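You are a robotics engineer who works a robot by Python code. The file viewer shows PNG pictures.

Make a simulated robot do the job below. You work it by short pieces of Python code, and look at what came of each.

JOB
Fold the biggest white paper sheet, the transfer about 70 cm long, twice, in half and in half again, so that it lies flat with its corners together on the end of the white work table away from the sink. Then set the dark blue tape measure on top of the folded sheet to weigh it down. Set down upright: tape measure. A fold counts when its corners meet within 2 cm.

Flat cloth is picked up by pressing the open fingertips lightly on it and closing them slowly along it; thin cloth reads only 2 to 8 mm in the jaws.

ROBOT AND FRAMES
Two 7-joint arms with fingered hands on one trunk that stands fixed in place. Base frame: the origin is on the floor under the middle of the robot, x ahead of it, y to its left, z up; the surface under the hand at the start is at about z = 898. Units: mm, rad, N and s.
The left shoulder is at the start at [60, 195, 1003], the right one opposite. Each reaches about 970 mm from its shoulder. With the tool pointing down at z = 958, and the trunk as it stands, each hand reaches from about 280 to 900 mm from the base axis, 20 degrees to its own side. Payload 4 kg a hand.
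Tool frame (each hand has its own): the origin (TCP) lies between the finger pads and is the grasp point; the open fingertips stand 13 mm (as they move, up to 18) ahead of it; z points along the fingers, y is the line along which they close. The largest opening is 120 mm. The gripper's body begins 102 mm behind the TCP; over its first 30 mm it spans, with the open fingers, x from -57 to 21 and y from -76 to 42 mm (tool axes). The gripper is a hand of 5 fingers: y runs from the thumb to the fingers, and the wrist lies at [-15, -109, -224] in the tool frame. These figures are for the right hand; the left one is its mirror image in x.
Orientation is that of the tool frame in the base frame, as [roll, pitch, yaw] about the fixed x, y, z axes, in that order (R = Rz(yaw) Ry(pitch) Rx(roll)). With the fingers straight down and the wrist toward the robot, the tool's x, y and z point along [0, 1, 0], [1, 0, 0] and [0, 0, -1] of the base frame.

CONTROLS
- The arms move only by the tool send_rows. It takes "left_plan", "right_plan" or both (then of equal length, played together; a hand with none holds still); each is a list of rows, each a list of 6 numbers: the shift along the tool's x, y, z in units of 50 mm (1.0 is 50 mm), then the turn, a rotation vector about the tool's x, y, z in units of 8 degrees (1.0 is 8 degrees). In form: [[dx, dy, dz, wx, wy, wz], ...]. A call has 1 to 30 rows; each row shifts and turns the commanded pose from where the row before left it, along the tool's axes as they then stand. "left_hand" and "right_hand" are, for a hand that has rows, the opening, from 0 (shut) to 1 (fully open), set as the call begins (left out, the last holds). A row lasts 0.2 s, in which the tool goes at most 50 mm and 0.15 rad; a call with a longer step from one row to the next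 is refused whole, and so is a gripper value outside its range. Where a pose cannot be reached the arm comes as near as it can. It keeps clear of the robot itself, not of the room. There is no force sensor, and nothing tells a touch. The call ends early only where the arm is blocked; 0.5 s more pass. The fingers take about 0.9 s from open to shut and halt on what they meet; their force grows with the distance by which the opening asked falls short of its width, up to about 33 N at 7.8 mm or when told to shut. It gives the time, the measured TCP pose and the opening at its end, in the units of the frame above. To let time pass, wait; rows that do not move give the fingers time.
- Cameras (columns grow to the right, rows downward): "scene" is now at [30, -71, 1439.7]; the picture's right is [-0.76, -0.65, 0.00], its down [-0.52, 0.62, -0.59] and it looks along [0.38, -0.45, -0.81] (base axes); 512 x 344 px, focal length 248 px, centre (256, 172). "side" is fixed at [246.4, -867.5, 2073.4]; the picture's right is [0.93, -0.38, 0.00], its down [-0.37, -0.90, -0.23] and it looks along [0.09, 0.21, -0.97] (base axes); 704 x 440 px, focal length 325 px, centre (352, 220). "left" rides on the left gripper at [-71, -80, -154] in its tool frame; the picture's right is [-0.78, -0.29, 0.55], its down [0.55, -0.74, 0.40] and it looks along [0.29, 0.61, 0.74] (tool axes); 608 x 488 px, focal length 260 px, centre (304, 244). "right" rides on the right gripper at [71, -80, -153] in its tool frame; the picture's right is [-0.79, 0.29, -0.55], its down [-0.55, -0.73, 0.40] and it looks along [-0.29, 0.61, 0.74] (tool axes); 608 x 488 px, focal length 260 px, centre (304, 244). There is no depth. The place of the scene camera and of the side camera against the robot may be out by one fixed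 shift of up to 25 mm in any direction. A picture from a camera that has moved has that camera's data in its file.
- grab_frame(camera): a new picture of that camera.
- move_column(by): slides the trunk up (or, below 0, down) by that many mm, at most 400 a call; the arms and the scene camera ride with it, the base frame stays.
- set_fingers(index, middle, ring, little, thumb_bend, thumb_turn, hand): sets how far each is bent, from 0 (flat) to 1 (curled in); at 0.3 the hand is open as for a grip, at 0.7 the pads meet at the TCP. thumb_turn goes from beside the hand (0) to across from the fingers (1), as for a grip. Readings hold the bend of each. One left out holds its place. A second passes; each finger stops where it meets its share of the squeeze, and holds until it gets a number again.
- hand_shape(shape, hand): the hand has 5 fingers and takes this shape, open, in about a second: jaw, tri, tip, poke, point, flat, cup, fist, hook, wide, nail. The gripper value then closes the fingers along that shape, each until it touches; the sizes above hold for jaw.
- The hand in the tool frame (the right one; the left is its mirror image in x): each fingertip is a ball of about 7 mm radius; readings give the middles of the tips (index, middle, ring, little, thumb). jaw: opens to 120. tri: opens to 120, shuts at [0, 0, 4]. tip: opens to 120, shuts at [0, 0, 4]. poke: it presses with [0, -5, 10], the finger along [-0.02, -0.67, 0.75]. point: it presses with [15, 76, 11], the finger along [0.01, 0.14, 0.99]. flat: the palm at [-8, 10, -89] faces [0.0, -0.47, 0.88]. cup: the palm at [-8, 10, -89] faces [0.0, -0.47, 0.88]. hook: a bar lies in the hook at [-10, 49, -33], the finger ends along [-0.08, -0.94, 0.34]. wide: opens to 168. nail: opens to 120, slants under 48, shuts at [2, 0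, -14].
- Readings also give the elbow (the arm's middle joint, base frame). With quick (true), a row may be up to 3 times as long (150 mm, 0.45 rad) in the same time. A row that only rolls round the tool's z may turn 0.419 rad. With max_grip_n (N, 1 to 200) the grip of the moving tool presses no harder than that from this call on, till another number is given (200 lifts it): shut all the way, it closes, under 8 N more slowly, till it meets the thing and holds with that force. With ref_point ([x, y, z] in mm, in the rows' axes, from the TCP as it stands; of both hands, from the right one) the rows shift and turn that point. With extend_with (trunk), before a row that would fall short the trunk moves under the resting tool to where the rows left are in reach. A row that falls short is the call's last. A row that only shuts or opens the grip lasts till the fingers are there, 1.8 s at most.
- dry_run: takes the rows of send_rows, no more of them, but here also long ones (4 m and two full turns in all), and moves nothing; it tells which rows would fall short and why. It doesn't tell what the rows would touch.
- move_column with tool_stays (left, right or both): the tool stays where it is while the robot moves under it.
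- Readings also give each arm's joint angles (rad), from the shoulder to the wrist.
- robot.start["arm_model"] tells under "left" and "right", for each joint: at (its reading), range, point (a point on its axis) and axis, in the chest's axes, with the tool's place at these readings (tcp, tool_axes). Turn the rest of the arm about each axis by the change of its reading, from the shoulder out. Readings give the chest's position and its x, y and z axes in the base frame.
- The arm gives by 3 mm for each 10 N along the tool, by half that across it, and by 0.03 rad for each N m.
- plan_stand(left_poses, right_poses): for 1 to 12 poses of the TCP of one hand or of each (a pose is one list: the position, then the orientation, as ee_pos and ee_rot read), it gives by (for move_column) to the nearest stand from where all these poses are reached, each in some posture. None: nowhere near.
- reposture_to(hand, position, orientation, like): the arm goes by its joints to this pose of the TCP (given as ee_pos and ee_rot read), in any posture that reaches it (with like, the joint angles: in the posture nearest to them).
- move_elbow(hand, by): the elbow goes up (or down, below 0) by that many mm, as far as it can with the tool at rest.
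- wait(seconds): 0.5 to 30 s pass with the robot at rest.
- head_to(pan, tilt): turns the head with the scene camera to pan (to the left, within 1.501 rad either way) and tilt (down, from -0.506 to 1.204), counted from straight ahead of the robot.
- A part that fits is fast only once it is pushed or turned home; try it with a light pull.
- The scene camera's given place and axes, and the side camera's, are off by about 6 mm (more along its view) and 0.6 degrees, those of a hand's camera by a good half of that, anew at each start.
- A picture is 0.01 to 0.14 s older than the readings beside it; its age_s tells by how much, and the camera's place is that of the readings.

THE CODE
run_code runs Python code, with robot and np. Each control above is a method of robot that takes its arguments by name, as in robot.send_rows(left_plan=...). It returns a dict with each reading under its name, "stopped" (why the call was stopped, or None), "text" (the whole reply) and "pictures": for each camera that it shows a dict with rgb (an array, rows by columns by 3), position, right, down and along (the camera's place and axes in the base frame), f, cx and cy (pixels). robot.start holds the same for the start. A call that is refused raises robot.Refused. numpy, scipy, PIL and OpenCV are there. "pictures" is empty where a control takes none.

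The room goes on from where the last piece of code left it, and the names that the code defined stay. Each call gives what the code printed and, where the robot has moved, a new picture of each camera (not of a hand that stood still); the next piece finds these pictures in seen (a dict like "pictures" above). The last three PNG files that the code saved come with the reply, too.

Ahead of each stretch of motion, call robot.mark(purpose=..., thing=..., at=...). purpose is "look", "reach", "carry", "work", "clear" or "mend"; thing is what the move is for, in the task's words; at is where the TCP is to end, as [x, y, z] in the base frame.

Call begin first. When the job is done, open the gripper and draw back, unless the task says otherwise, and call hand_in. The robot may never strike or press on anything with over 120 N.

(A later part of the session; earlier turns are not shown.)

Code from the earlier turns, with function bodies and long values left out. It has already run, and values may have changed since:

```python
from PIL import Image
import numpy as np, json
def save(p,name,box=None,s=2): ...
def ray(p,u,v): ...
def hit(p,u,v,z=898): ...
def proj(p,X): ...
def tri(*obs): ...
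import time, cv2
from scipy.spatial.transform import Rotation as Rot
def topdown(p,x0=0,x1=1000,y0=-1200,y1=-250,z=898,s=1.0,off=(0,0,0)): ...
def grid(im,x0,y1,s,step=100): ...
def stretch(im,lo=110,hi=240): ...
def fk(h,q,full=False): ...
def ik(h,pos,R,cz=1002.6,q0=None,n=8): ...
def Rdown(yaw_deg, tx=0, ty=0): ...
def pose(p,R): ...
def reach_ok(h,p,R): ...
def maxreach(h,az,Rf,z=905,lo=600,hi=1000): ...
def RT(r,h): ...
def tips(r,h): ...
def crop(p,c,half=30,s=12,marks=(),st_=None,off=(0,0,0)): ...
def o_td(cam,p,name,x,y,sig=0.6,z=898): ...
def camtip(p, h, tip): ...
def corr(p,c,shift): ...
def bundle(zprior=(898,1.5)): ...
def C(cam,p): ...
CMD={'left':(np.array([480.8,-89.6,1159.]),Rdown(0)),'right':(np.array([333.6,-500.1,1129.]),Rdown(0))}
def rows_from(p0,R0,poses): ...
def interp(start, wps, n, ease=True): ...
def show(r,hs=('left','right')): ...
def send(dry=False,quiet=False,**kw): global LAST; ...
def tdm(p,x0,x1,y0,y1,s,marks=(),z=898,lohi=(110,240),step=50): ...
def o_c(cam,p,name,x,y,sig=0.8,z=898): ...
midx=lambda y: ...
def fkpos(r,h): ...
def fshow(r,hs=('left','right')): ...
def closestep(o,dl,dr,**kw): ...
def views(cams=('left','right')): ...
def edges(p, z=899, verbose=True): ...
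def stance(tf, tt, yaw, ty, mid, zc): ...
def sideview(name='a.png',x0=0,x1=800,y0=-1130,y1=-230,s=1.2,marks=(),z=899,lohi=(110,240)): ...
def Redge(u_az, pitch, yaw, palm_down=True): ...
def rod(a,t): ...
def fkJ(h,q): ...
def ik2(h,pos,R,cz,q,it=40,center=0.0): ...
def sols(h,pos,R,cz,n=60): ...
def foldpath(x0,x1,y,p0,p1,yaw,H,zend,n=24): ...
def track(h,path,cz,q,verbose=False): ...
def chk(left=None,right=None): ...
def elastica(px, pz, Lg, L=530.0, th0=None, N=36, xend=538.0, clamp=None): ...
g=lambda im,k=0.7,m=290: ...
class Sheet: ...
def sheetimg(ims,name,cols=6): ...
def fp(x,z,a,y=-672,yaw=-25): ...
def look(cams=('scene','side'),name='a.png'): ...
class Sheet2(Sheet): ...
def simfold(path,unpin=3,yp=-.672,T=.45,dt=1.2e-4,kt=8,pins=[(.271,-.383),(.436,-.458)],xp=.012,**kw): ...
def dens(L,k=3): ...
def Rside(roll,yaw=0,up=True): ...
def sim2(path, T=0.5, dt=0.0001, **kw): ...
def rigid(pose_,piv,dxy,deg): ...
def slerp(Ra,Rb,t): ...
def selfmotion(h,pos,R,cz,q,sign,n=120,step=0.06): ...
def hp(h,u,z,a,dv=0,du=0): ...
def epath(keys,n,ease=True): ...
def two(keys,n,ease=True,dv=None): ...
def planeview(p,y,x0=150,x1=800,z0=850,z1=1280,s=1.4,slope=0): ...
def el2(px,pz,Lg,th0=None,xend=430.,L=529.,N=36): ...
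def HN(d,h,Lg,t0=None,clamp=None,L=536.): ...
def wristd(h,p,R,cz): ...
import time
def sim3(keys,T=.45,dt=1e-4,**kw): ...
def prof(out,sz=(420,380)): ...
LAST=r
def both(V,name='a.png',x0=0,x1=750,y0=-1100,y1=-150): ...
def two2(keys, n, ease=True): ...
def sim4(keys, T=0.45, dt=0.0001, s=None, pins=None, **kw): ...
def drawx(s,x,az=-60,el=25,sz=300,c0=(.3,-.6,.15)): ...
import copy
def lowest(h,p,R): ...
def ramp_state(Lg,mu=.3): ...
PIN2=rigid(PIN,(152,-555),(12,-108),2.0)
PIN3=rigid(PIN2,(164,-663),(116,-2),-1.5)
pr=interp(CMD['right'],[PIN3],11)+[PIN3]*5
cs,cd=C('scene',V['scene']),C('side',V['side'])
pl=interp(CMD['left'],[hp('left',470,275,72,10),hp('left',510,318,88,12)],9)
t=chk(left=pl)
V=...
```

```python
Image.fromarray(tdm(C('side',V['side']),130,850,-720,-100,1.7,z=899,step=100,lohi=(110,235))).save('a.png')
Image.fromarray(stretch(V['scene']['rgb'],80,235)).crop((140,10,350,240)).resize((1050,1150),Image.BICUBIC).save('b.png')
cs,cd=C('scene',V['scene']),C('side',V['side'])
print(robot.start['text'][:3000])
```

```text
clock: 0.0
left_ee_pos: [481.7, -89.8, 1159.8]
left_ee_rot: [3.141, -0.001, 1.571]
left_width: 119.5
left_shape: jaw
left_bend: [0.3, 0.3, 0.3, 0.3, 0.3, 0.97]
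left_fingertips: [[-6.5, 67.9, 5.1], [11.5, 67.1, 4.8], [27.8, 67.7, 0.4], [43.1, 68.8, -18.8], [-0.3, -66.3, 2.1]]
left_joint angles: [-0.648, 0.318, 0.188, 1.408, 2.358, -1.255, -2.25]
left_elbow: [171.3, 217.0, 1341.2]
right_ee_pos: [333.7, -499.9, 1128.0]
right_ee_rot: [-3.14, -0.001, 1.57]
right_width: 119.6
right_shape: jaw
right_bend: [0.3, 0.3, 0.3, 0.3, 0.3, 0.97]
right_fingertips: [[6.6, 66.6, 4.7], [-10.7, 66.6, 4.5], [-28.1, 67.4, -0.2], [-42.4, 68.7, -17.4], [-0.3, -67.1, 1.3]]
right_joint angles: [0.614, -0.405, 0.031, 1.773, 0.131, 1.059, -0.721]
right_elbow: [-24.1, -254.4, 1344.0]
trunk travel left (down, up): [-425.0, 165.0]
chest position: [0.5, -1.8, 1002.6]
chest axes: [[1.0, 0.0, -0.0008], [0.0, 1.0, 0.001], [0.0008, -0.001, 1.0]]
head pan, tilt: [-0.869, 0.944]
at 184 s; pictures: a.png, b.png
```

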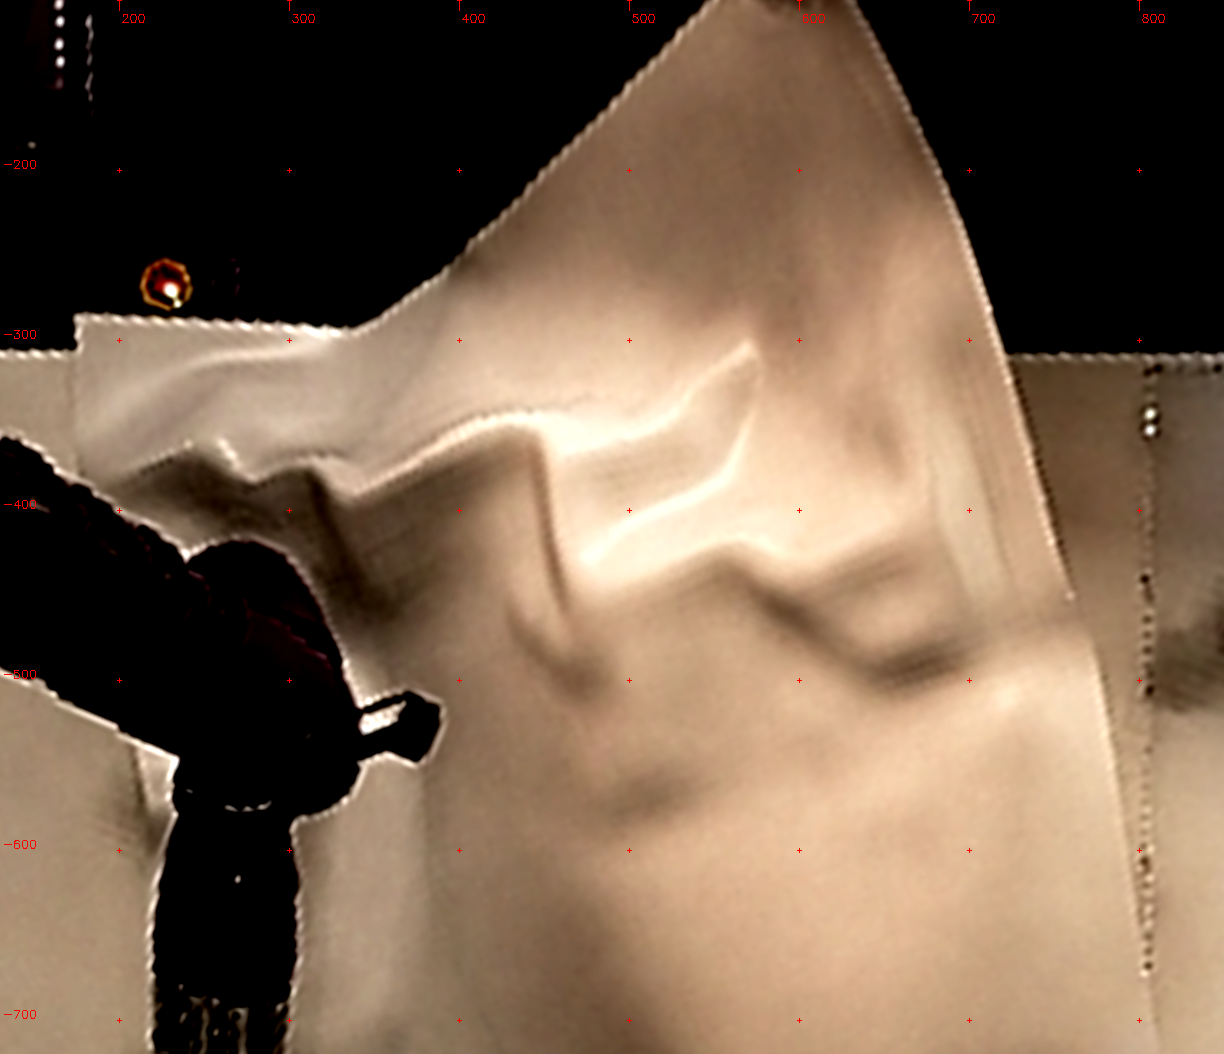

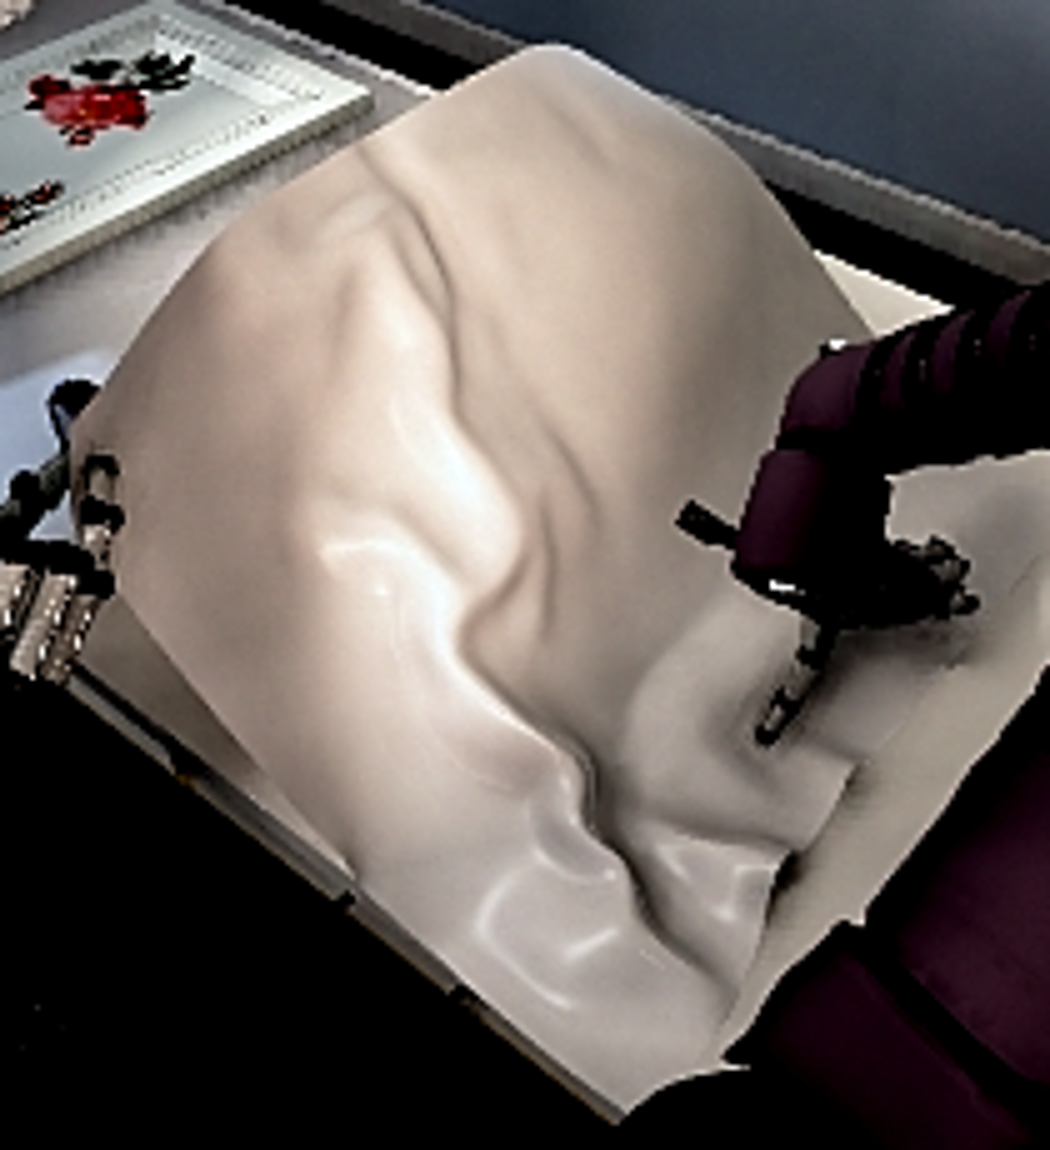

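```python
V0=V
r=robot.wait(seconds=5);LAST=r
V=views(('scene','side','right','left'))
d=np.abs(V['side']['rgb'].astype(int)-V0['side']['rgb']).mean(2);d2=np.abs(V['scene']['rgb'].astype(int)-V0['scene']['rgb']).mean(2)
print(np.percentile(d[60:330,260:520],[50,99,99.9]),np.percentile(d2[10:240,140:350],[50,99,99.9]))
for h in ('left','right'): print(h,np.round(np.array(r[h+'_ee_pos'])-CMD[h][0],1),r[h+'_fingertips'])
Image.fromarray(np.hstack([stretch(V['left']['rgb'],30,220),stretch(V['right']['rgb'],60,220)])).save('a.png')
```

```text
[ 0.7  7.3 42.6] [ 1.  31.  68.3]
left [-0.7  0.2 -1.2] [[-1.5, 0.5, 6.2], [8.0, -5.6, -70.6], [23.9, -5.8, -77.9], [38.4, -6.9, -84.0], [5.9, -8.6, 4.1]]
right [-1.1  1.6  2.8] [[5.6, 91.0, -13.0], [-11.4, 91.1, -12.8], [-27.3, 92.7, -17.2], [-45.3, 91.1, -36.1], [0.3, -91.1, -15.9]]
at 190 s; pictures: scene, side, a.png
```

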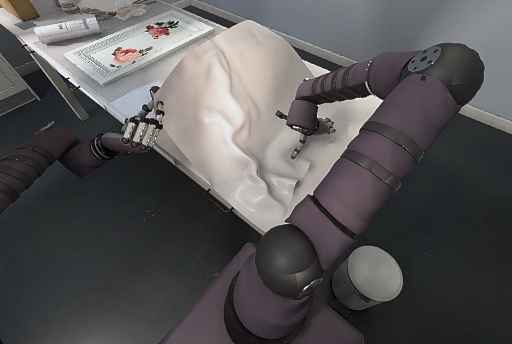

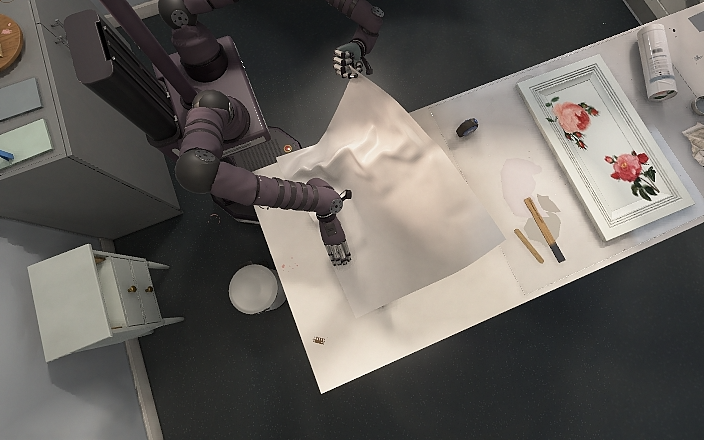

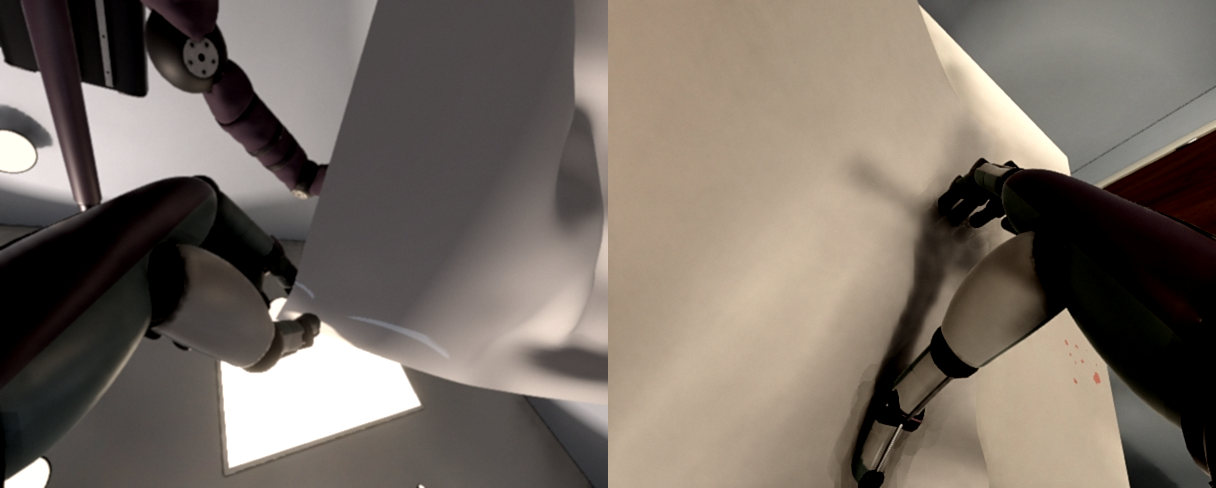

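```python
print(tri((cs,248,19),(cd,505,241)))
PIN4=rigid(PIN3,(280,-665),(-140,0),0)
for k in [(550,150,100,0),(545,160,95,0),(540,140,80,0),(560,110,70,0)]:
    print(k,round(wristd('left',*hp('left',*k),1166)),round(wristd('left',*hp('left',*k),1066)),chk(left=interp(CMD['left'],[hp('left',*k)],12),right=interp(CMD['right'],[PIN4],12)))
```

```text
(array([ 737.3, -890.1, 1123.4]), [array([4.7, 2.4]), array([ 4.5, -5.7])])
(550, 150, 100, 0) 690 659 every row is in reach
(545, 160, 95, 0) 689 661 every row is in reach
(540, 140, 80, 0) 709 683 every row is in reach
(560, 110, 70, 0) 742 716 left hand would fall short: row 10, 11, 12 (row 10: joint 2, 3 at its end (1 is at the shoulder); short by 6.0 mm and 0.0 rad; the last pose is in reach with the trunk moved by -100.0 mm; with extend_with the robot looks for a place from which the rows are in reach)
at 190 s; pictures: scene, side
```

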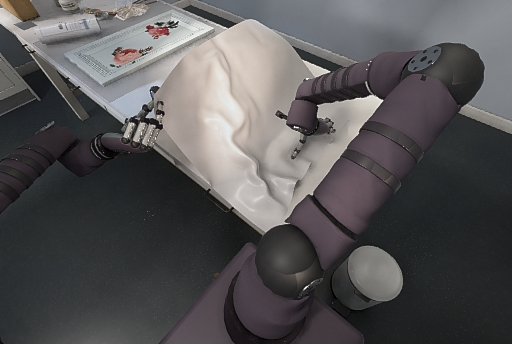

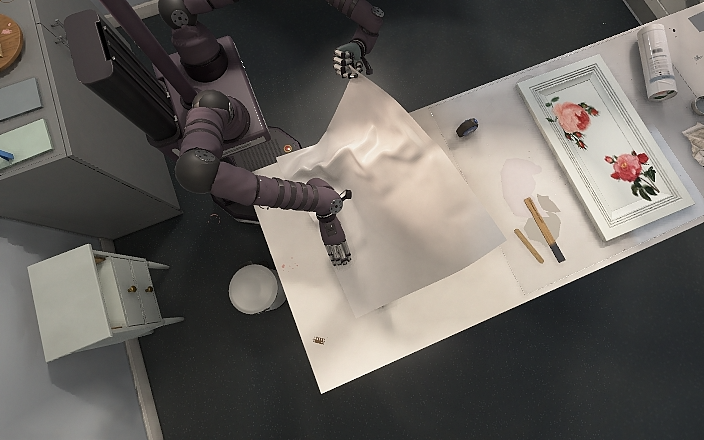

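```python
robot.mark(purpose='mend',thing='white paper sheet',at=[540,-285,1040])
pl=interp(CMD['left'],[hp('left',548,150,112,0)],12);pr=interp(CMD['right'],[PIN4],12)
t=chk(left=pl,right=pr);print(t)
if 'short' not in t:
    r=send(left=pl,right=pr);time.sleep(1)
    V=views(('scene','side','right','left'));both(V,x1=850)
```

```text
every row is in reach
t 192.9 stopped None chest 1167.7
left [ 534.2 -288.7 1038.2] err [-1.1 -2.  -0.7] rot [ 0.1  0.  -0.3] w 0.1 elbow [399.4, 140.0, 1074.4]
right [ 137.9 -664.2  892.2] err [0.9 0.2 3.4] rot [-0.1 -0.2  0. ] w 167.5 elbow [-19.6, -429.2, 1418.9]
at 194 s; pictures: scene, right, left, side, a.png
```

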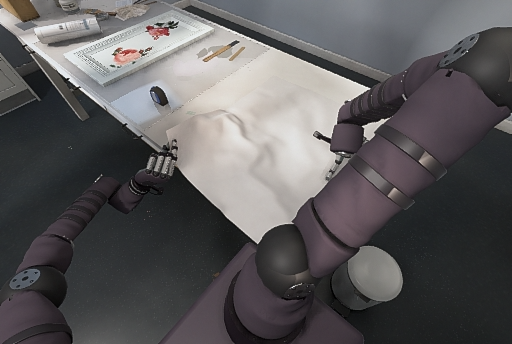

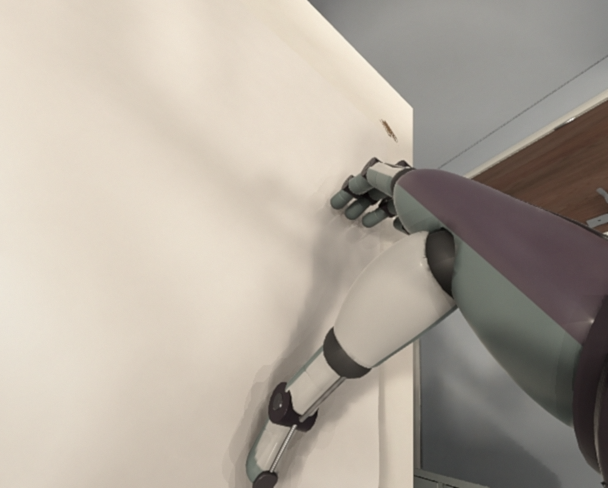

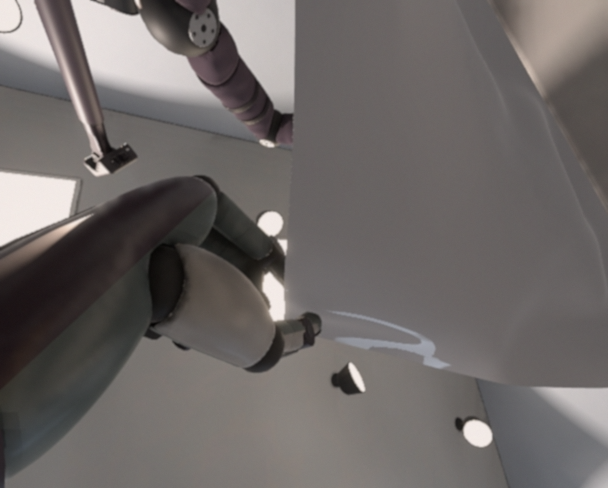

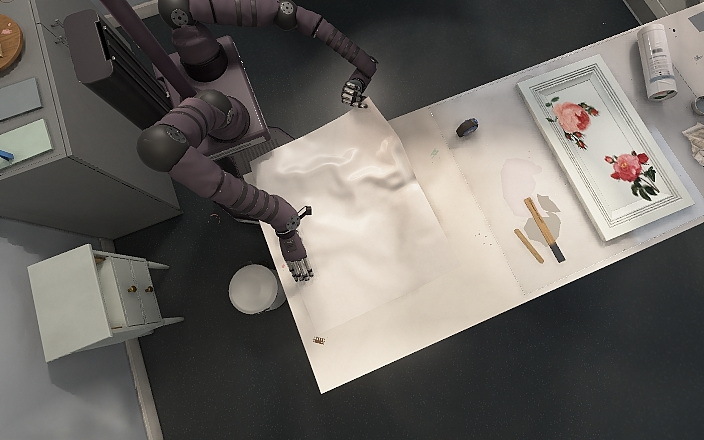

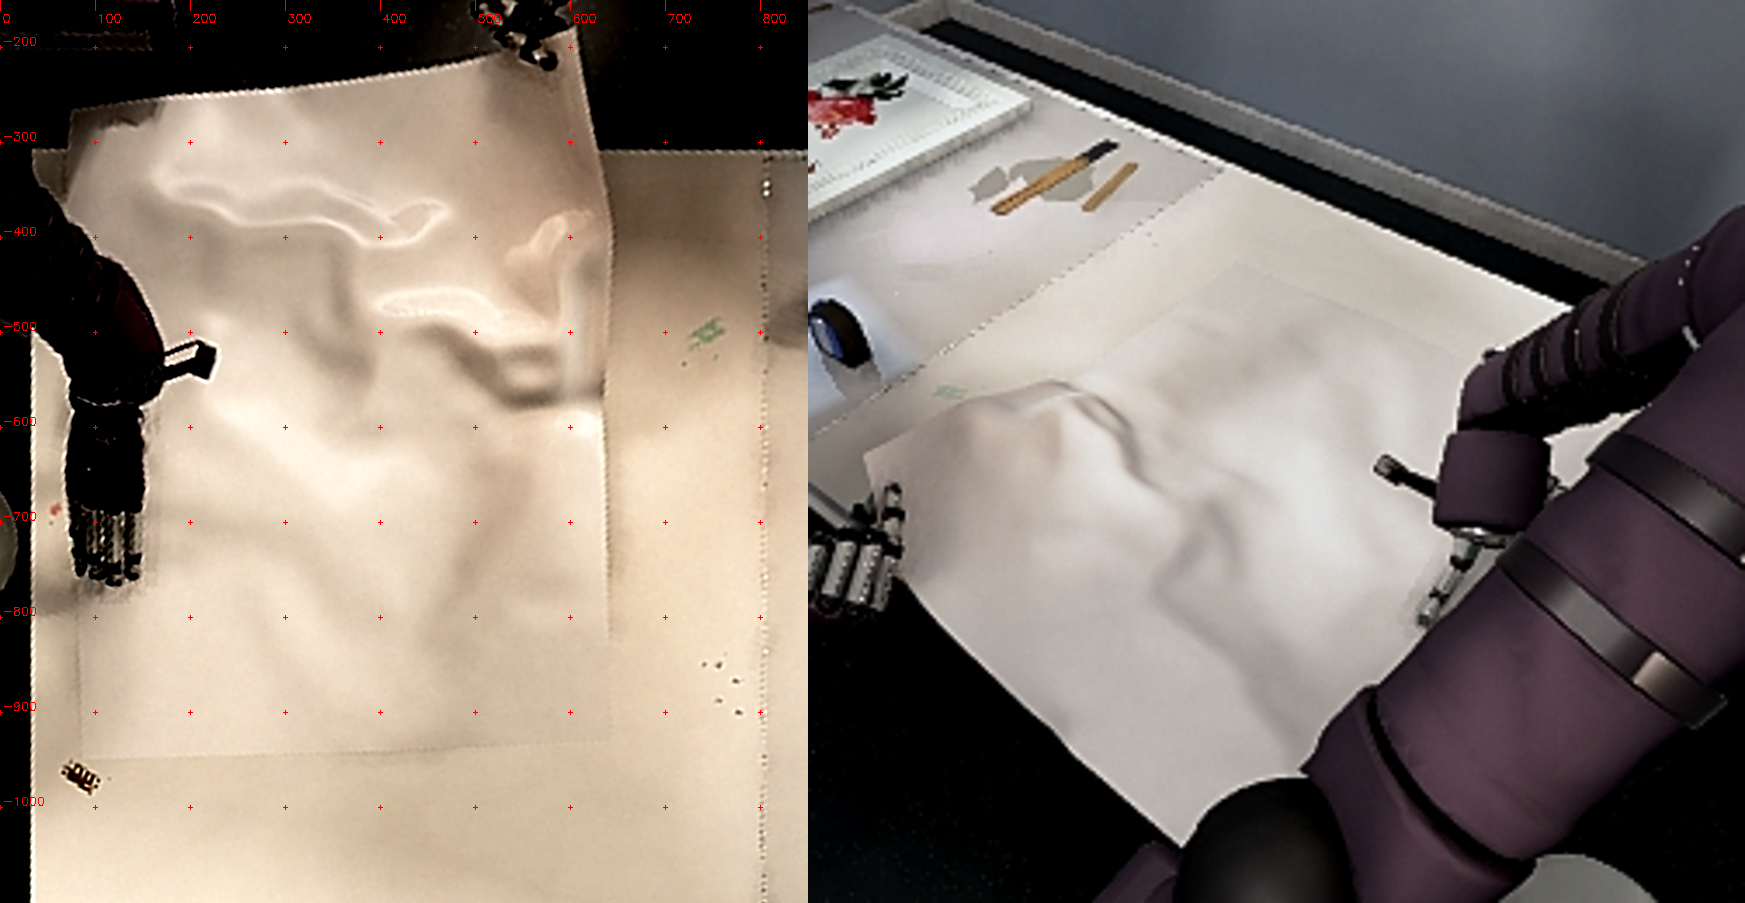

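```python
import scipy.linalg as sla, scipy.sparse as sp
class Sh:
    # SI units. i along x (0: B-C edge), j along -y (0: near edge)
    def __init__(s,x0=.08,y0=-.26,nx=9,ny=11,W=.56,H=.70,Lg=.09,mu=.35,k=5000.,rho=.09,diag=1,thy=1.0,damp=3.):
        s.nx,s.ny,s.mu,s.k,s.thy,s.damp=nx,ny,mu,k,thy,damp;I=lambda i,j:i*ny+j;s.I=I;n=nx*ny;s.n=n
        X,Y=np.meshgrid(np.linspace(0,W,nx),np.linspace(0,H,ny),indexing='ij');s.U=np.stack([X,Y],-1).reshape(-1,2)
        s.x=np.stack([x0+s.U[:,0],y0-s.U[:,1],np.zeros(n)],1);s.v=0*s.x;T=[]
        for i in range(nx-1):
            for j in range(ny-1):
                a,b,c,d=I(i,j),I(i,j+1),I(i+1,j+1),I(i+1,j)
                T+=[(a,b,d),(b,c,d)] if (diag==1 or (diag==0 and (i+j)%2)) else [(a,b,c),(a,c,d)]
        s.T=np.array(T);he={}
        for t in T:
            for q in range(3): he[(t[q],t[(q+1)%3])]=t[(q+2)%3]
        s.E=np.array(sorted({tuple(sorted(e)) for e in he}));s.L0=np.linalg.norm(s.x[s.E[:,0]]-s.x[s.E[:,1]],axis=1)
        s.Hi=np.array([(a,b,he[(a,b)],he[(b,a)]) for a,b in s.E if (a,b) in he and (b,a) in he]);s.hidx={(h[0],h[1]):q for q,h in enumerate(s.Hi)}
        A=W*H/len(T);D=rho*9.81*Lg**3;le=np.linalg.norm(s.x[s.Hi[:,0]]-s.x[s.Hi[:,1]],axis=1);s.kb=D*le**2/(2*A);s.th0=np.zeros(len(s.Hi));s.th=s.th0.copy()
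        s.m=np.full(n,rho*W*H/n);s.N=s.m*9.81;s.tab=(.033,-.308)
    def hinge(s,x,grad=True):
        a,b,c,d=(x[s.Hi[:,q]] for q in range(4));e=b-a;l=np.linalg.norm(e,axis=1);n1=np.cross(e,c-a);n2=np.cross(d-a,e)
        th=-np.arctan2((np.cross(n1,n2)*e).sum(1)/l,(n1*n2).sum(1));th=s.th+(th-s.th+np.pi)%(2*np.pi)-np.pi
        if not grad: return th
        g1=n1*(l/(n1*n1).sum(1))[:,None];g2=n2*(l/(n2*n2).sum(1))[:,None];t1=(((c-a)*e).sum(1)/l**2)[:,None];t2=(((d-a)*e).sum(1)/l**2)[:,None]
        return th,np.stack([-(1-t1)*g1-(1-t2)*g2,-t1*g1-t2*g2,g1,g2],1)
    def bary(s,p):
        p=np.array(p,float);d=np.linalg.norm(s.U-p,axis=1)
        for t in s.T[np.argsort(d[s.T].sum(1))[:10]]:
            w=np.linalg.solve(np.vstack([s.U[t].T,np.ones(3)]),np.r_[p,1])
            if w.min()>-1e-9: v=np.zeros(s.n);v[t]=w;return v
    def step(s,Wm,tg,kp,dt=.025,it=12,push=None):
        x0=s.x;xt=x0+dt*s.v/(1+s.damp*dt);xt=xt-[0,0,9.81*dt*dt/(1+s.damp*dt)];M=(s.m*(1+s.damp*dt)/dt**2)[:,None];n=s.n;kc=300.;ev=2e-5
        on=(x0[:,0]>s.tab[0]-.012)&(x0[:,1]<s.tab[1]+.012)&(x0[:,2]>-.01);Fn=s.mu*s.N;x=x0.copy()
        def En(x):
            l=np.linalg.norm(x[s.E[:,0]]-x[s.E[:,1]],axis=1);th=s.hinge(x,False);u=np.sqrt(((x-x0)[:,:2]**2).sum(1)+ev**2)
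            e=.5*(M*(x-xt)**2).sum()+.5*s.k*((l-s.L0)**2).sum()+.5*(s.kb*(th-s.th0)**2).sum()+.5*kc*(on*np.minimum(x[:,2],0)**2).sum()+(Fn*u).sum()+.5*(kp*(Wm@x-tg)**2).sum()
            return e+.5*1e-2*(np.maximum(np.abs(th)-3.1,0)**2).sum()*100
        ei=(s.E[:,:,None]*3+np.arange(3)).reshape(-1,6);hi=(s.Hi[:,:,None]*3+np.arange(3)).reshape(-1,12);N3=3*n
        ef=(ei[:,:,None]*N3+ei[:,None,:]).ravel();hf=(hi[:,:,None]*N3+hi[:,None,:]).ravel();Hp=np.zeros((N3,N3))
        for c in range(3): Hp[c::3,c::3]=Wm.T@(kp[:,c:c+1]*Wm)
        e0=En(x)
        for q in range(it):
            d=x[s.E[:,0]]-x[s.E[:,1]];l=np.linalg.norm(d,axis=1);u=d/l[:,None];f=s.k*(l-s.L0);th,G=s.hinge(x);ov=np.maximum(np.abs(th)-3.1,0)*np.sign(th)
            g=M*(x-xt)+Wm.T@(kp*(Wm@x-tg));w=(x-x0)[:,:2];un=np.sqrt((w**2).sum(1)+ev**2);g[:,:2]+=(Fn/un)[:,None]*w;pen=on*(x[:,2]<1e-7);g[:,2]+=kc*pen*np.minimum(x[:,2],0)
            g=g.ravel()+np.bincount(ei.ravel(),np.hstack([u,-u]).__mul__(f[:,None]).ravel(),N3)+np.bincount(hi.ravel(),(G.reshape(-1,12)*(s.kb*(th-s.th0)+ov)[:,None]).ravel(),N3)
            uu=u[:,:,None]*u[:,None,:];K=s.k*uu+(np.maximum(f,0)/l)[:,None,None]*(np.eye(3)-uu);Ke=np.block([[K,-K],[-K,K]]);G=G.reshape(-1,12)
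            Hs=(np.bincount(ef,Ke.ravel(),N3*N3)+np.bincount(hf,((s.kb+(ov!=0))[:,None,None]*G[:,:,None]*G[:,None,:]).ravel(),N3*N3)).reshape(N3,N3)+Hp
            dg=np.repeat(M,3,1);dg[:,:2]+=(Fn/un)[:,None];dg[:,2]+=kc*pen*(g[2::3]>-1e-4)+kc*on*(x[:,2]<0)*(g[2::3]<=-1e-4);Hs[np.diag_indices(N3)]+=dg.ravel()
            dx=-sla.cho_solve(sla.cho_factor(Hs,check_finite=False),g,check_finite=False).reshape(-1,3);a=1.
            while a>1e-3:
                xn=x+a*dx;xn[:,2]=np.where(on,np.maximum(xn[:,2],np.minimum(x[:,2],0)-2e-5-2e-3*pen),xn[:,2]);e1=En(xn)
                if e1<e0: break
                a*=.5
            if e1>=e0: break
            x,e0=xn,e1
            if a==1 and np.abs(dx).max()<5e-5: break
        s.v=(x-x0)/dt;s.x=x;s.th=s.hinge(x,False);s.N=.5*s.N+.5*kc*on*np.maximum(-x[:,2],0);s.th0=np.clip(s.th0,s.th-s.thy,s.th+s.thy);s.F=kp*(tg-Wm@x)
    def run(s,Wm,f,T,kp,dt=.025,it=20):
        N=max(1,int(round(T/dt)))
        for q in range(N): s.step(Wm,f((q+1)/N),kp,dt,it)
s=Sh();x=s.x+np.random.RandomState(0).randn(s.n,3)*.004;th,G=s.hinge(x);dx=np.random.RandomState(1).randn(s.n,3)*1e-7
print(np.abs((s.hinge(x+dx,False)-th)-(G*dx[s.Hi]).sum((1,2))).max(),np.abs(s.hinge(x+dx,False)-th).max())
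x=s.x.copy();x[s.U[:,0]>.5,2]+=.02;print('valley sign',s.hinge(x,False)[s.hidx[(s.I(7,3),s.I(7,4))]])
s=Sh(x0=-.25);W0=np.array([s.bary((.5,.3))]);t0=time.time();s.run(W0,lambda t,p=W0@s.x:p,1.5,np.full((1,3),1e3));print(time.time()-t0,np.round(s.x.reshape(9,11,3)[:,5]*1e3))
```

```text
3.5578091021411685e-11 1.1567044226445944e-05
valley sign 0.27829965900511144
1.9482057094573975 [[   5. -612. -276.]
 [   3. -611. -206.]
 [   3. -610. -136.]
 [   8. -610.  -66.]
 [  31. -610.   -0.]
 [ 100. -610.    6.]
 [ 170. -610.    0.]
 [ 240. -610.   -0.]
 [ 310. -610.   -0.]]
at 194 s; pictures: none, as the robot has not moved
```

```python
def draw2(s,x,az=150,el=35,sz=330,c0=(.36,-.6,.08),sc=.85):
    im=np.full((sz,sz,3),255,np.uint8);az,el=np.radians(az),np.radians(el)
    r=np.array([-np.sin(az),np.cos(az),0]);u=np.array([-np.cos(az)*np.sin(el),-np.sin(az)*np.sin(el),np.cos(el)]);w=np.cross(r,u)
    c=x-c0;p=np.stack([c@r,-c@u],1)*sz/sc+sz/2
    for t in s.T[np.argsort((c@w)[s.T].sum(1))]:
        n=np.cross(x[t[1]]-x[t[0]],x[t[2]]-x[t[0]]);n/=np.linalg.norm(n);b=int(90+160*abs(n@[.35,.45,.82]))
        cv2.fillConvexPoly(im,p[t].astype(np.int32),(b,b,b) if n@w>0 else (b,int(b*.75),b//2));cv2.polylines(im,[p[t].astype(np.int32)],True,(110,110,110),1)
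    return im
def scar(s,amp=1.):
    # residual creases: the dent on the A-D edge and the staircase towards B (valley +)
    I=s.I
    for (a,b),v in {((7,5),(8,5)):.8,((7,4),(8,4)):-.35,((7,6),(8,6)):-.3,((6,5),(7,5)):.4,((5,4),(6,4)):.3,((4,3),(5,3)):.3,((4,2),(4,3)):.25,((4,3),(4,4)):.25,((3,2),(4,2)):.3,((2,2),(3,2)):.3,((1,2),(2,2)):.3,((0,3),(1,3)):.2,((7,3),(7,4)):-.3,((7,4),(7,5)):-.3}.items():
        s.th0[s.hidx[(I(*a),I(*b))]]=v*amp
def play(s,steps,dt=.03):
    # steps: (T,{name:(material xy mm, target pos mm or None, angle deg or None, axis)})
    out=[];st={}
    for T,holds in steps:
        W=[];P0=[];P1=[];KP=[];fn=[]
        for nm,hd in holds.items():
            m=np.array(hd[0],float)/1e3;w=s.bary(m);p0=st[nm][0] if nm in st else w@s.x
            if nm not in st and nm.startswith('pin'): p0=np.r_[p0[:2],-.0002]
            p1=p0 if len(hd)<2 or hd[1] is None else np.array(hd[1],float)/1e3
            a0=st[nm][1] if nm in st else (hd[4] if len(hd)>4 else 0.);a1=hd[2] if len(hd)>2 and hd[2] is not None else None
            W.append(w);KP.append(1500.);fn.append(lambda t,p0=p0,p1=p1:p0+(p1-p0)*t)
            if a1 is not None:
                ax=np.array(hd[3],float)
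                for off in ((.012,0),(0,.012),(-.012,0),(0,-.012)):
                    W.append(s.bary(np.clip(m+off,1e-6,[.56-1e-6,.7-1e-6])));KP.append(KT)
                    fn.append(lambda t,p0=p0,p1=p1,a0=a0,a1=a1,o=np.array([off[0],-off[1],0]),ax=ax:p0+(p1-p0)*t+Rot.from_rotvec(ax*np.radians(a0+(a1-a0)*t)).apply(o))
            st[nm]=(p1,a1 if a1 is not None else a0)
        for nm in list(st):
            if nm not in holds: del st[nm]
        if not W: W=[np.zeros(s.n)];KP=[0.];fn=[lambda t:np.zeros(3)]
        s.run(np.array(W),lambda t:np.array([f(t) for f in fn]),T,np.repeat(np.array(KP)[:,None],3,1),dt);out.append(s.x.copy())
    return out
KT=10.
rows=[];t0=time.time()
for diag,amp in ((1,0),(1,1),(2,1)):
    s=Sh(x0=.1,diag=diag,Lg=.09);scar(s,amp);P={'pin1':((60,310),),'pin2':((60,492),)}
    st=[(.3,P)]+[(.6,{**P,'L':((521,22),(100+a,-260-b,c),g,(0,-1,0))}) for a,b,c,g in((441,42,225,70),(280,25,230,100),(200,22,195,128),(292,10,318,92))]
    o=play(s,st);rows.append(np.hstack([draw2(s,x) for x in o]));print(diag,amp,[np.round(x[-1]*1e3).tolist() for x in o[1:]],round(time.time()-t0))
Image.fromarray(np.vstack(rows)).save('a.png')
```

```text
1 0 [[661.0, -929.0, 43.0], [86.0, -769.0, 383.0], [52.0, -624.0, -39.0], [42.0, -564.0, -29.0]] 6
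1 1 [[660.0, -924.0, -0.0], [586.0, -866.0, 159.0], [469.0, -830.0, 328.0], [608.0, -833.0, 90.0]] 13
2 1 [[646.0, -960.0, 95.0], [488.0, -955.0, 263.0], [240.0, -957.0, 165.0], [93.0, -863.0, 274.0]] 17
at 194 s; pictures: a.png
```

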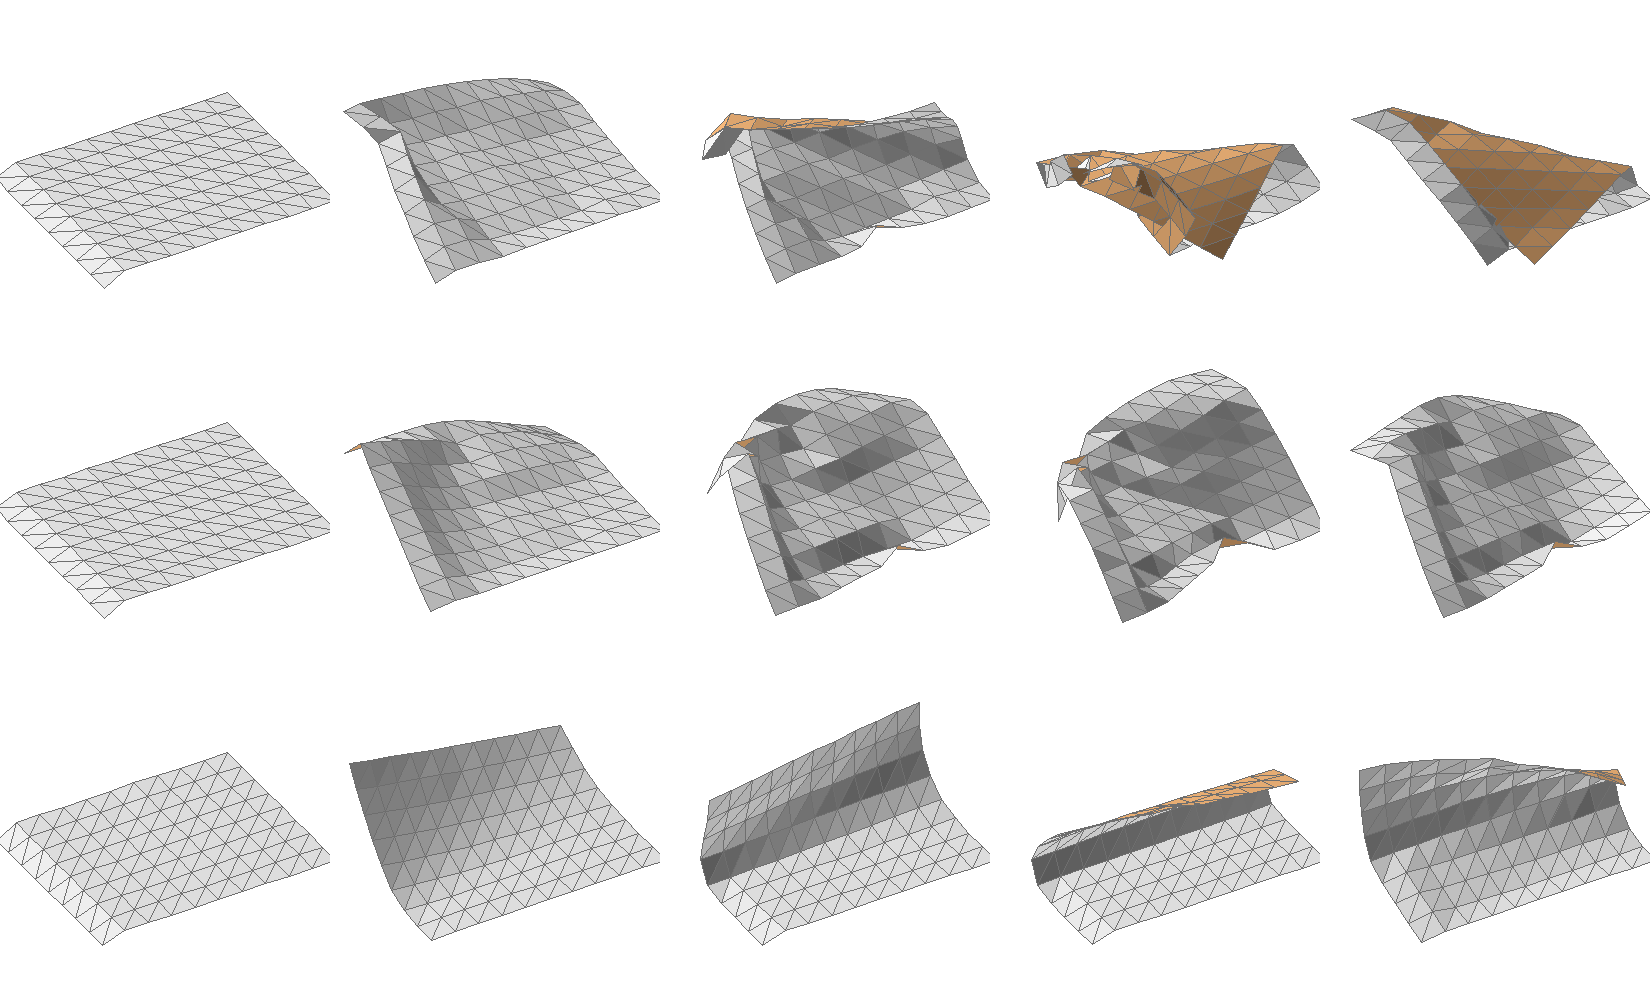

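```python
def damaged(amp=1.,thy=1.0,Lg=.09,mu=.35,k=5000.):
    s=Sh(x0=.1,diag=1,Lg=Lg,thy=thy,mu=mu,k=k);s.tab=(-1,-.2);scar(s,amp);P={'pin1':((60,310),),'pin2':((60,492),)}
    st=[(.3,P)]+[(.6,{**P,'L':((521,22),(100+a,-260-b,c),g,(0,-1,0))}) for a,b,c,g in((441,42,225,70),(280,25,230,100),(200,22,195,128),(292,10,318,92),(470,25,150,68))]+[(.6,P),(.5,{})]
    o=play(s,st);return s,o
def reset(s,x0=.215,y0=-.26):
    s=copy.deepcopy(s);C_=s.x[s.I(0,10)];D_=s.x[s.I(8,10)];a=np.arctan2(*(D_-C_)[1::-1]);s.x=Rot.from_euler('z',-a).apply(s.x-[C_[0],C_[1],0])+[x0,y0-.7,0];s.v*=0;return s
t0=time.time();rows=[];DM=[]
for amp,thy in((1,1.0),(1.5,.6)):
    s,o=damaged(amp,thy);DM.append(s);rows.append(np.hstack([draw2(s,x) for x in (o[1],o[3],o[4],o[5],o[7])]));print(amp,thy,'max z',np.round(o[-1][:,2].max()*1e3),'|BC|',np.round(np.linalg.norm(o[-1][0]-o[-1][10])*1e3),round(time.time()-t0))
def Bturn(s,path,pins=((500,200),(500,380)),mL=(35,22),drag=True):
    s=reset(s);P={'pin%d'%q:(p,) for q,p in enumerate(pins)};o=play(s,[(.3,P)]);A=s.x[s.I(8,0)]*1e3
    st=[(.55,{**P,'L':(mL,(A[0]-a,A[1]-b,c),g,(0,1,0))}) for a,b,c,g in path]
    return s,play(s,st)
pathB=[(505,22,60,35),(440,22,150,70),(330,22,205,100),(200,22,190,128),(100,22,120,150),(40,22,30,165),(40,22,30,165)]
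for s0 in DM:
    s,o=Bturn(s0,pathB);rows.append(np.hstack([draw2(s,x,c0=(.5,-.6,.08)) for x in (o[1],o[2],o[3],o[4],o[6])]));print([np.round(x[10]*1e3).tolist() for x in o],np.round(o[-1][[0,88,98]]*1e3).tolist(),round(time.time()-t0))
Image.fromarray(np.vstack(rows)).save('a.png')
```

```text
1 1.0 max z 21.0 |BC| 700.0 7
1.5 0.6 max z 21.0 |BC| 700.0 13
[[212.0, -955.0, 1.0], [215.0, -945.0, 69.0], [206.0, -905.0, 101.0], [270.0, -882.0, 255.0], [471.0, -844.0, 427.0], [923.0, -746.0, 474.0], [1078.0, -735.0, 356.0]] [[751.0, -258.0, 4.0], [695.0, -341.0, 140.0], [662.0, -717.0, 177.0]] 21
[[212.0, -956.0, -0.0], [211.0, -943.0, 58.0], [215.0, -915.0, 126.0], [272.0, -885.0, 176.0], [293.0, -622.0, 209.0], [556.0, -531.0, 417.0], [901.0, -605.0, 407.0]] [[741.0, -256.0, -0.0], [733.0, -280.0, 23.0], [776.0, -538.0, 124.0]] 29
at 194 s; pictures: a.png
```

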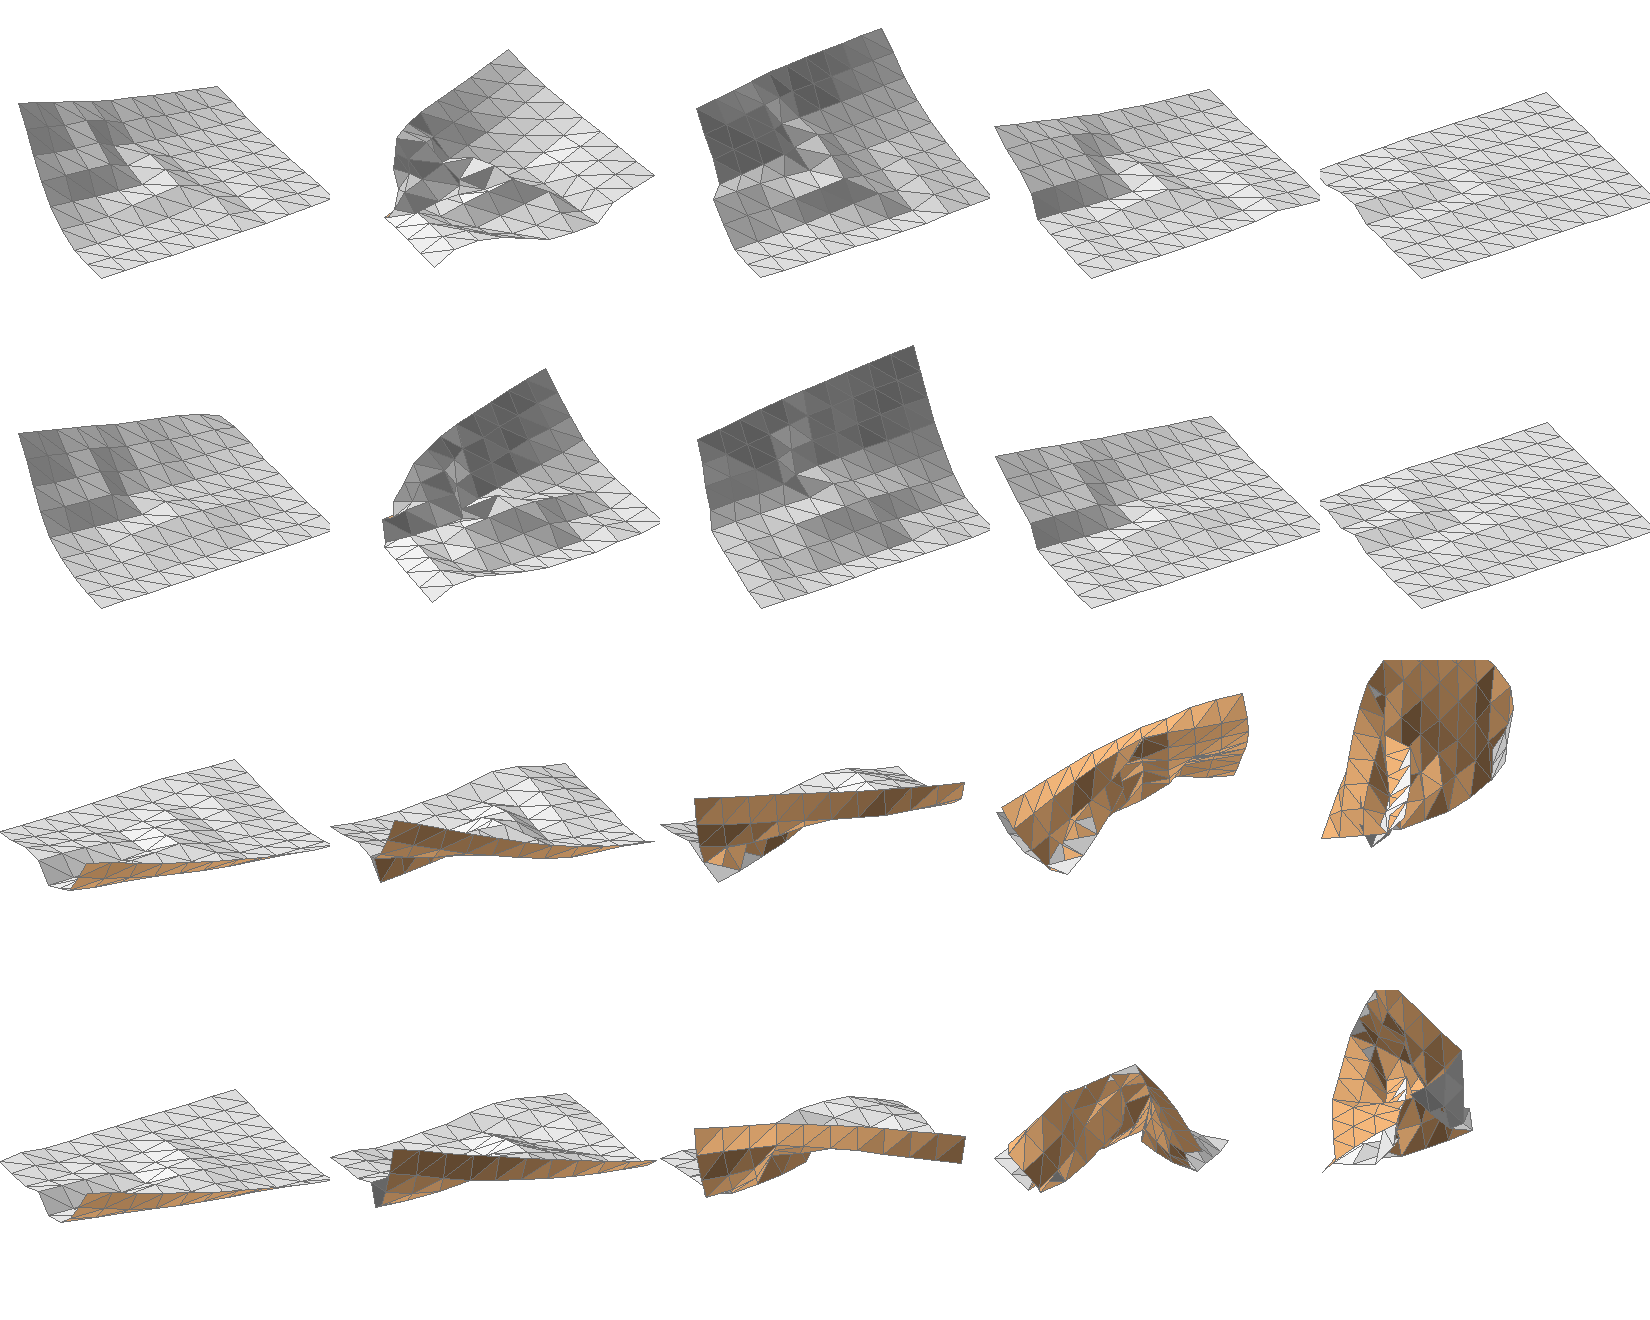

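```python
def foldrun(s0,axis,hold,pins,path,unpin=99,sgn=1,T=.5,kt=10.):
    # axis 'y': fold about the line x=280; sgn=+1 the B-C half goes over, -1 the A-D half. axis 'x': about y=350; sgn=+1 near half goes over
    global KT;KT=kt
    s=reset(s0);P={'pin%d'%q:(p,) for q,p in enumerate(pins)};play(s,[(.25,P)]);st=[]
    base=s.bary(np.array([.28,.35]))@s.x*1e3;base[2]=0
    for q,(d,h,g) in enumerate(path):   # d: distance of the hold from the fold line, + on its starting side
        H={}
        for n_,m in enumerate(hold):
            if axis=='y': r0=abs(m[0]-280);p=base+[-sgn*(d+ (r0-250)*np.cos(np.radians(g))),350-m[1],h];ax=(0,sgn,0)
            else: r0=abs(m[1]-350);p=base+[m[0]-280,sgn*(d+(r0-320)*np.cos(np.radians(g))),h];ax=(sgn,0,0)
            H['h%d'%n_]=(m,p,g,ax)
        st.append((T,{**(P if q<unpin else {}),**H}))
    o=play(s,st);X=o[-1].reshape(9,11,3)*1e3;d=np.linalg.norm((X-(X[::-1] if axis=='y' else X[:,::-1]))[...,:2],axis=2)
    return o,'corners %d %d mean %d zmax %d'%(d[0,0],d[-1,-1] ,d.mean(),X[...,2].max())
low=[(243,25,35),(215,65,80),(160,105,125),(60,120,150),(-80,115,160),(-190,80,165),(-250,30,165),(-250,30,165)]
arc=[(235,80,25),(180,165,50),(95,222,75),(0,240,100),(-100,215,125),(-190,140,150),(-250,30,165),(-250,30,165)]
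tests={
 'mid low, pin far':('y',[(30,420)],[(520,120),(520,300)],low,7,1),
 'mid arc, pin line':('y',[(30,420)],[(285,140),(285,320)],arc,5,1),
 'mid low, pin line':('y',[(30,420)],[(300,140),(300,320)],low,4,1),
 'A arc, pin line':('y',[(521,22)],[(275,140),(275,320)],arc,5,-1),
 'B arc, pin line':('y',[(35,22)],[(285,140),(285,320)],arc,5,1),
}
def runtests(tests,S,cols=(1,2,3,4,5,7),**kw):
    rows=[];t0=time.time()
    for nm,a in tests.items():
        o,m=foldrun(S,*a,**kw);print(nm,m,round(time.time()-t0));rows.append(np.hstack([draw2(S,o[c],az=115,el=30,sz=280,c0=(.5,-.6,.08),sc=.8) for c in cols]))
    Image.fromarray(np.vstack(rows)).save('a.png')
runtests(tests,DM[0])
```

```text
mid low, pin far corners 211 140 mean 110 zmax 244 11
mid arc, pin line corners 1 1 mean 0 zmax 32 17
mid low, pin line corners 552 558 mean 306 zmax 52 25
A arc, pin line corners 56 74 mean 44 zmax 152 33
B arc, pin line corners 15 67 mean 32 zmax 294 40
at 194 s; pictures: a.png
```

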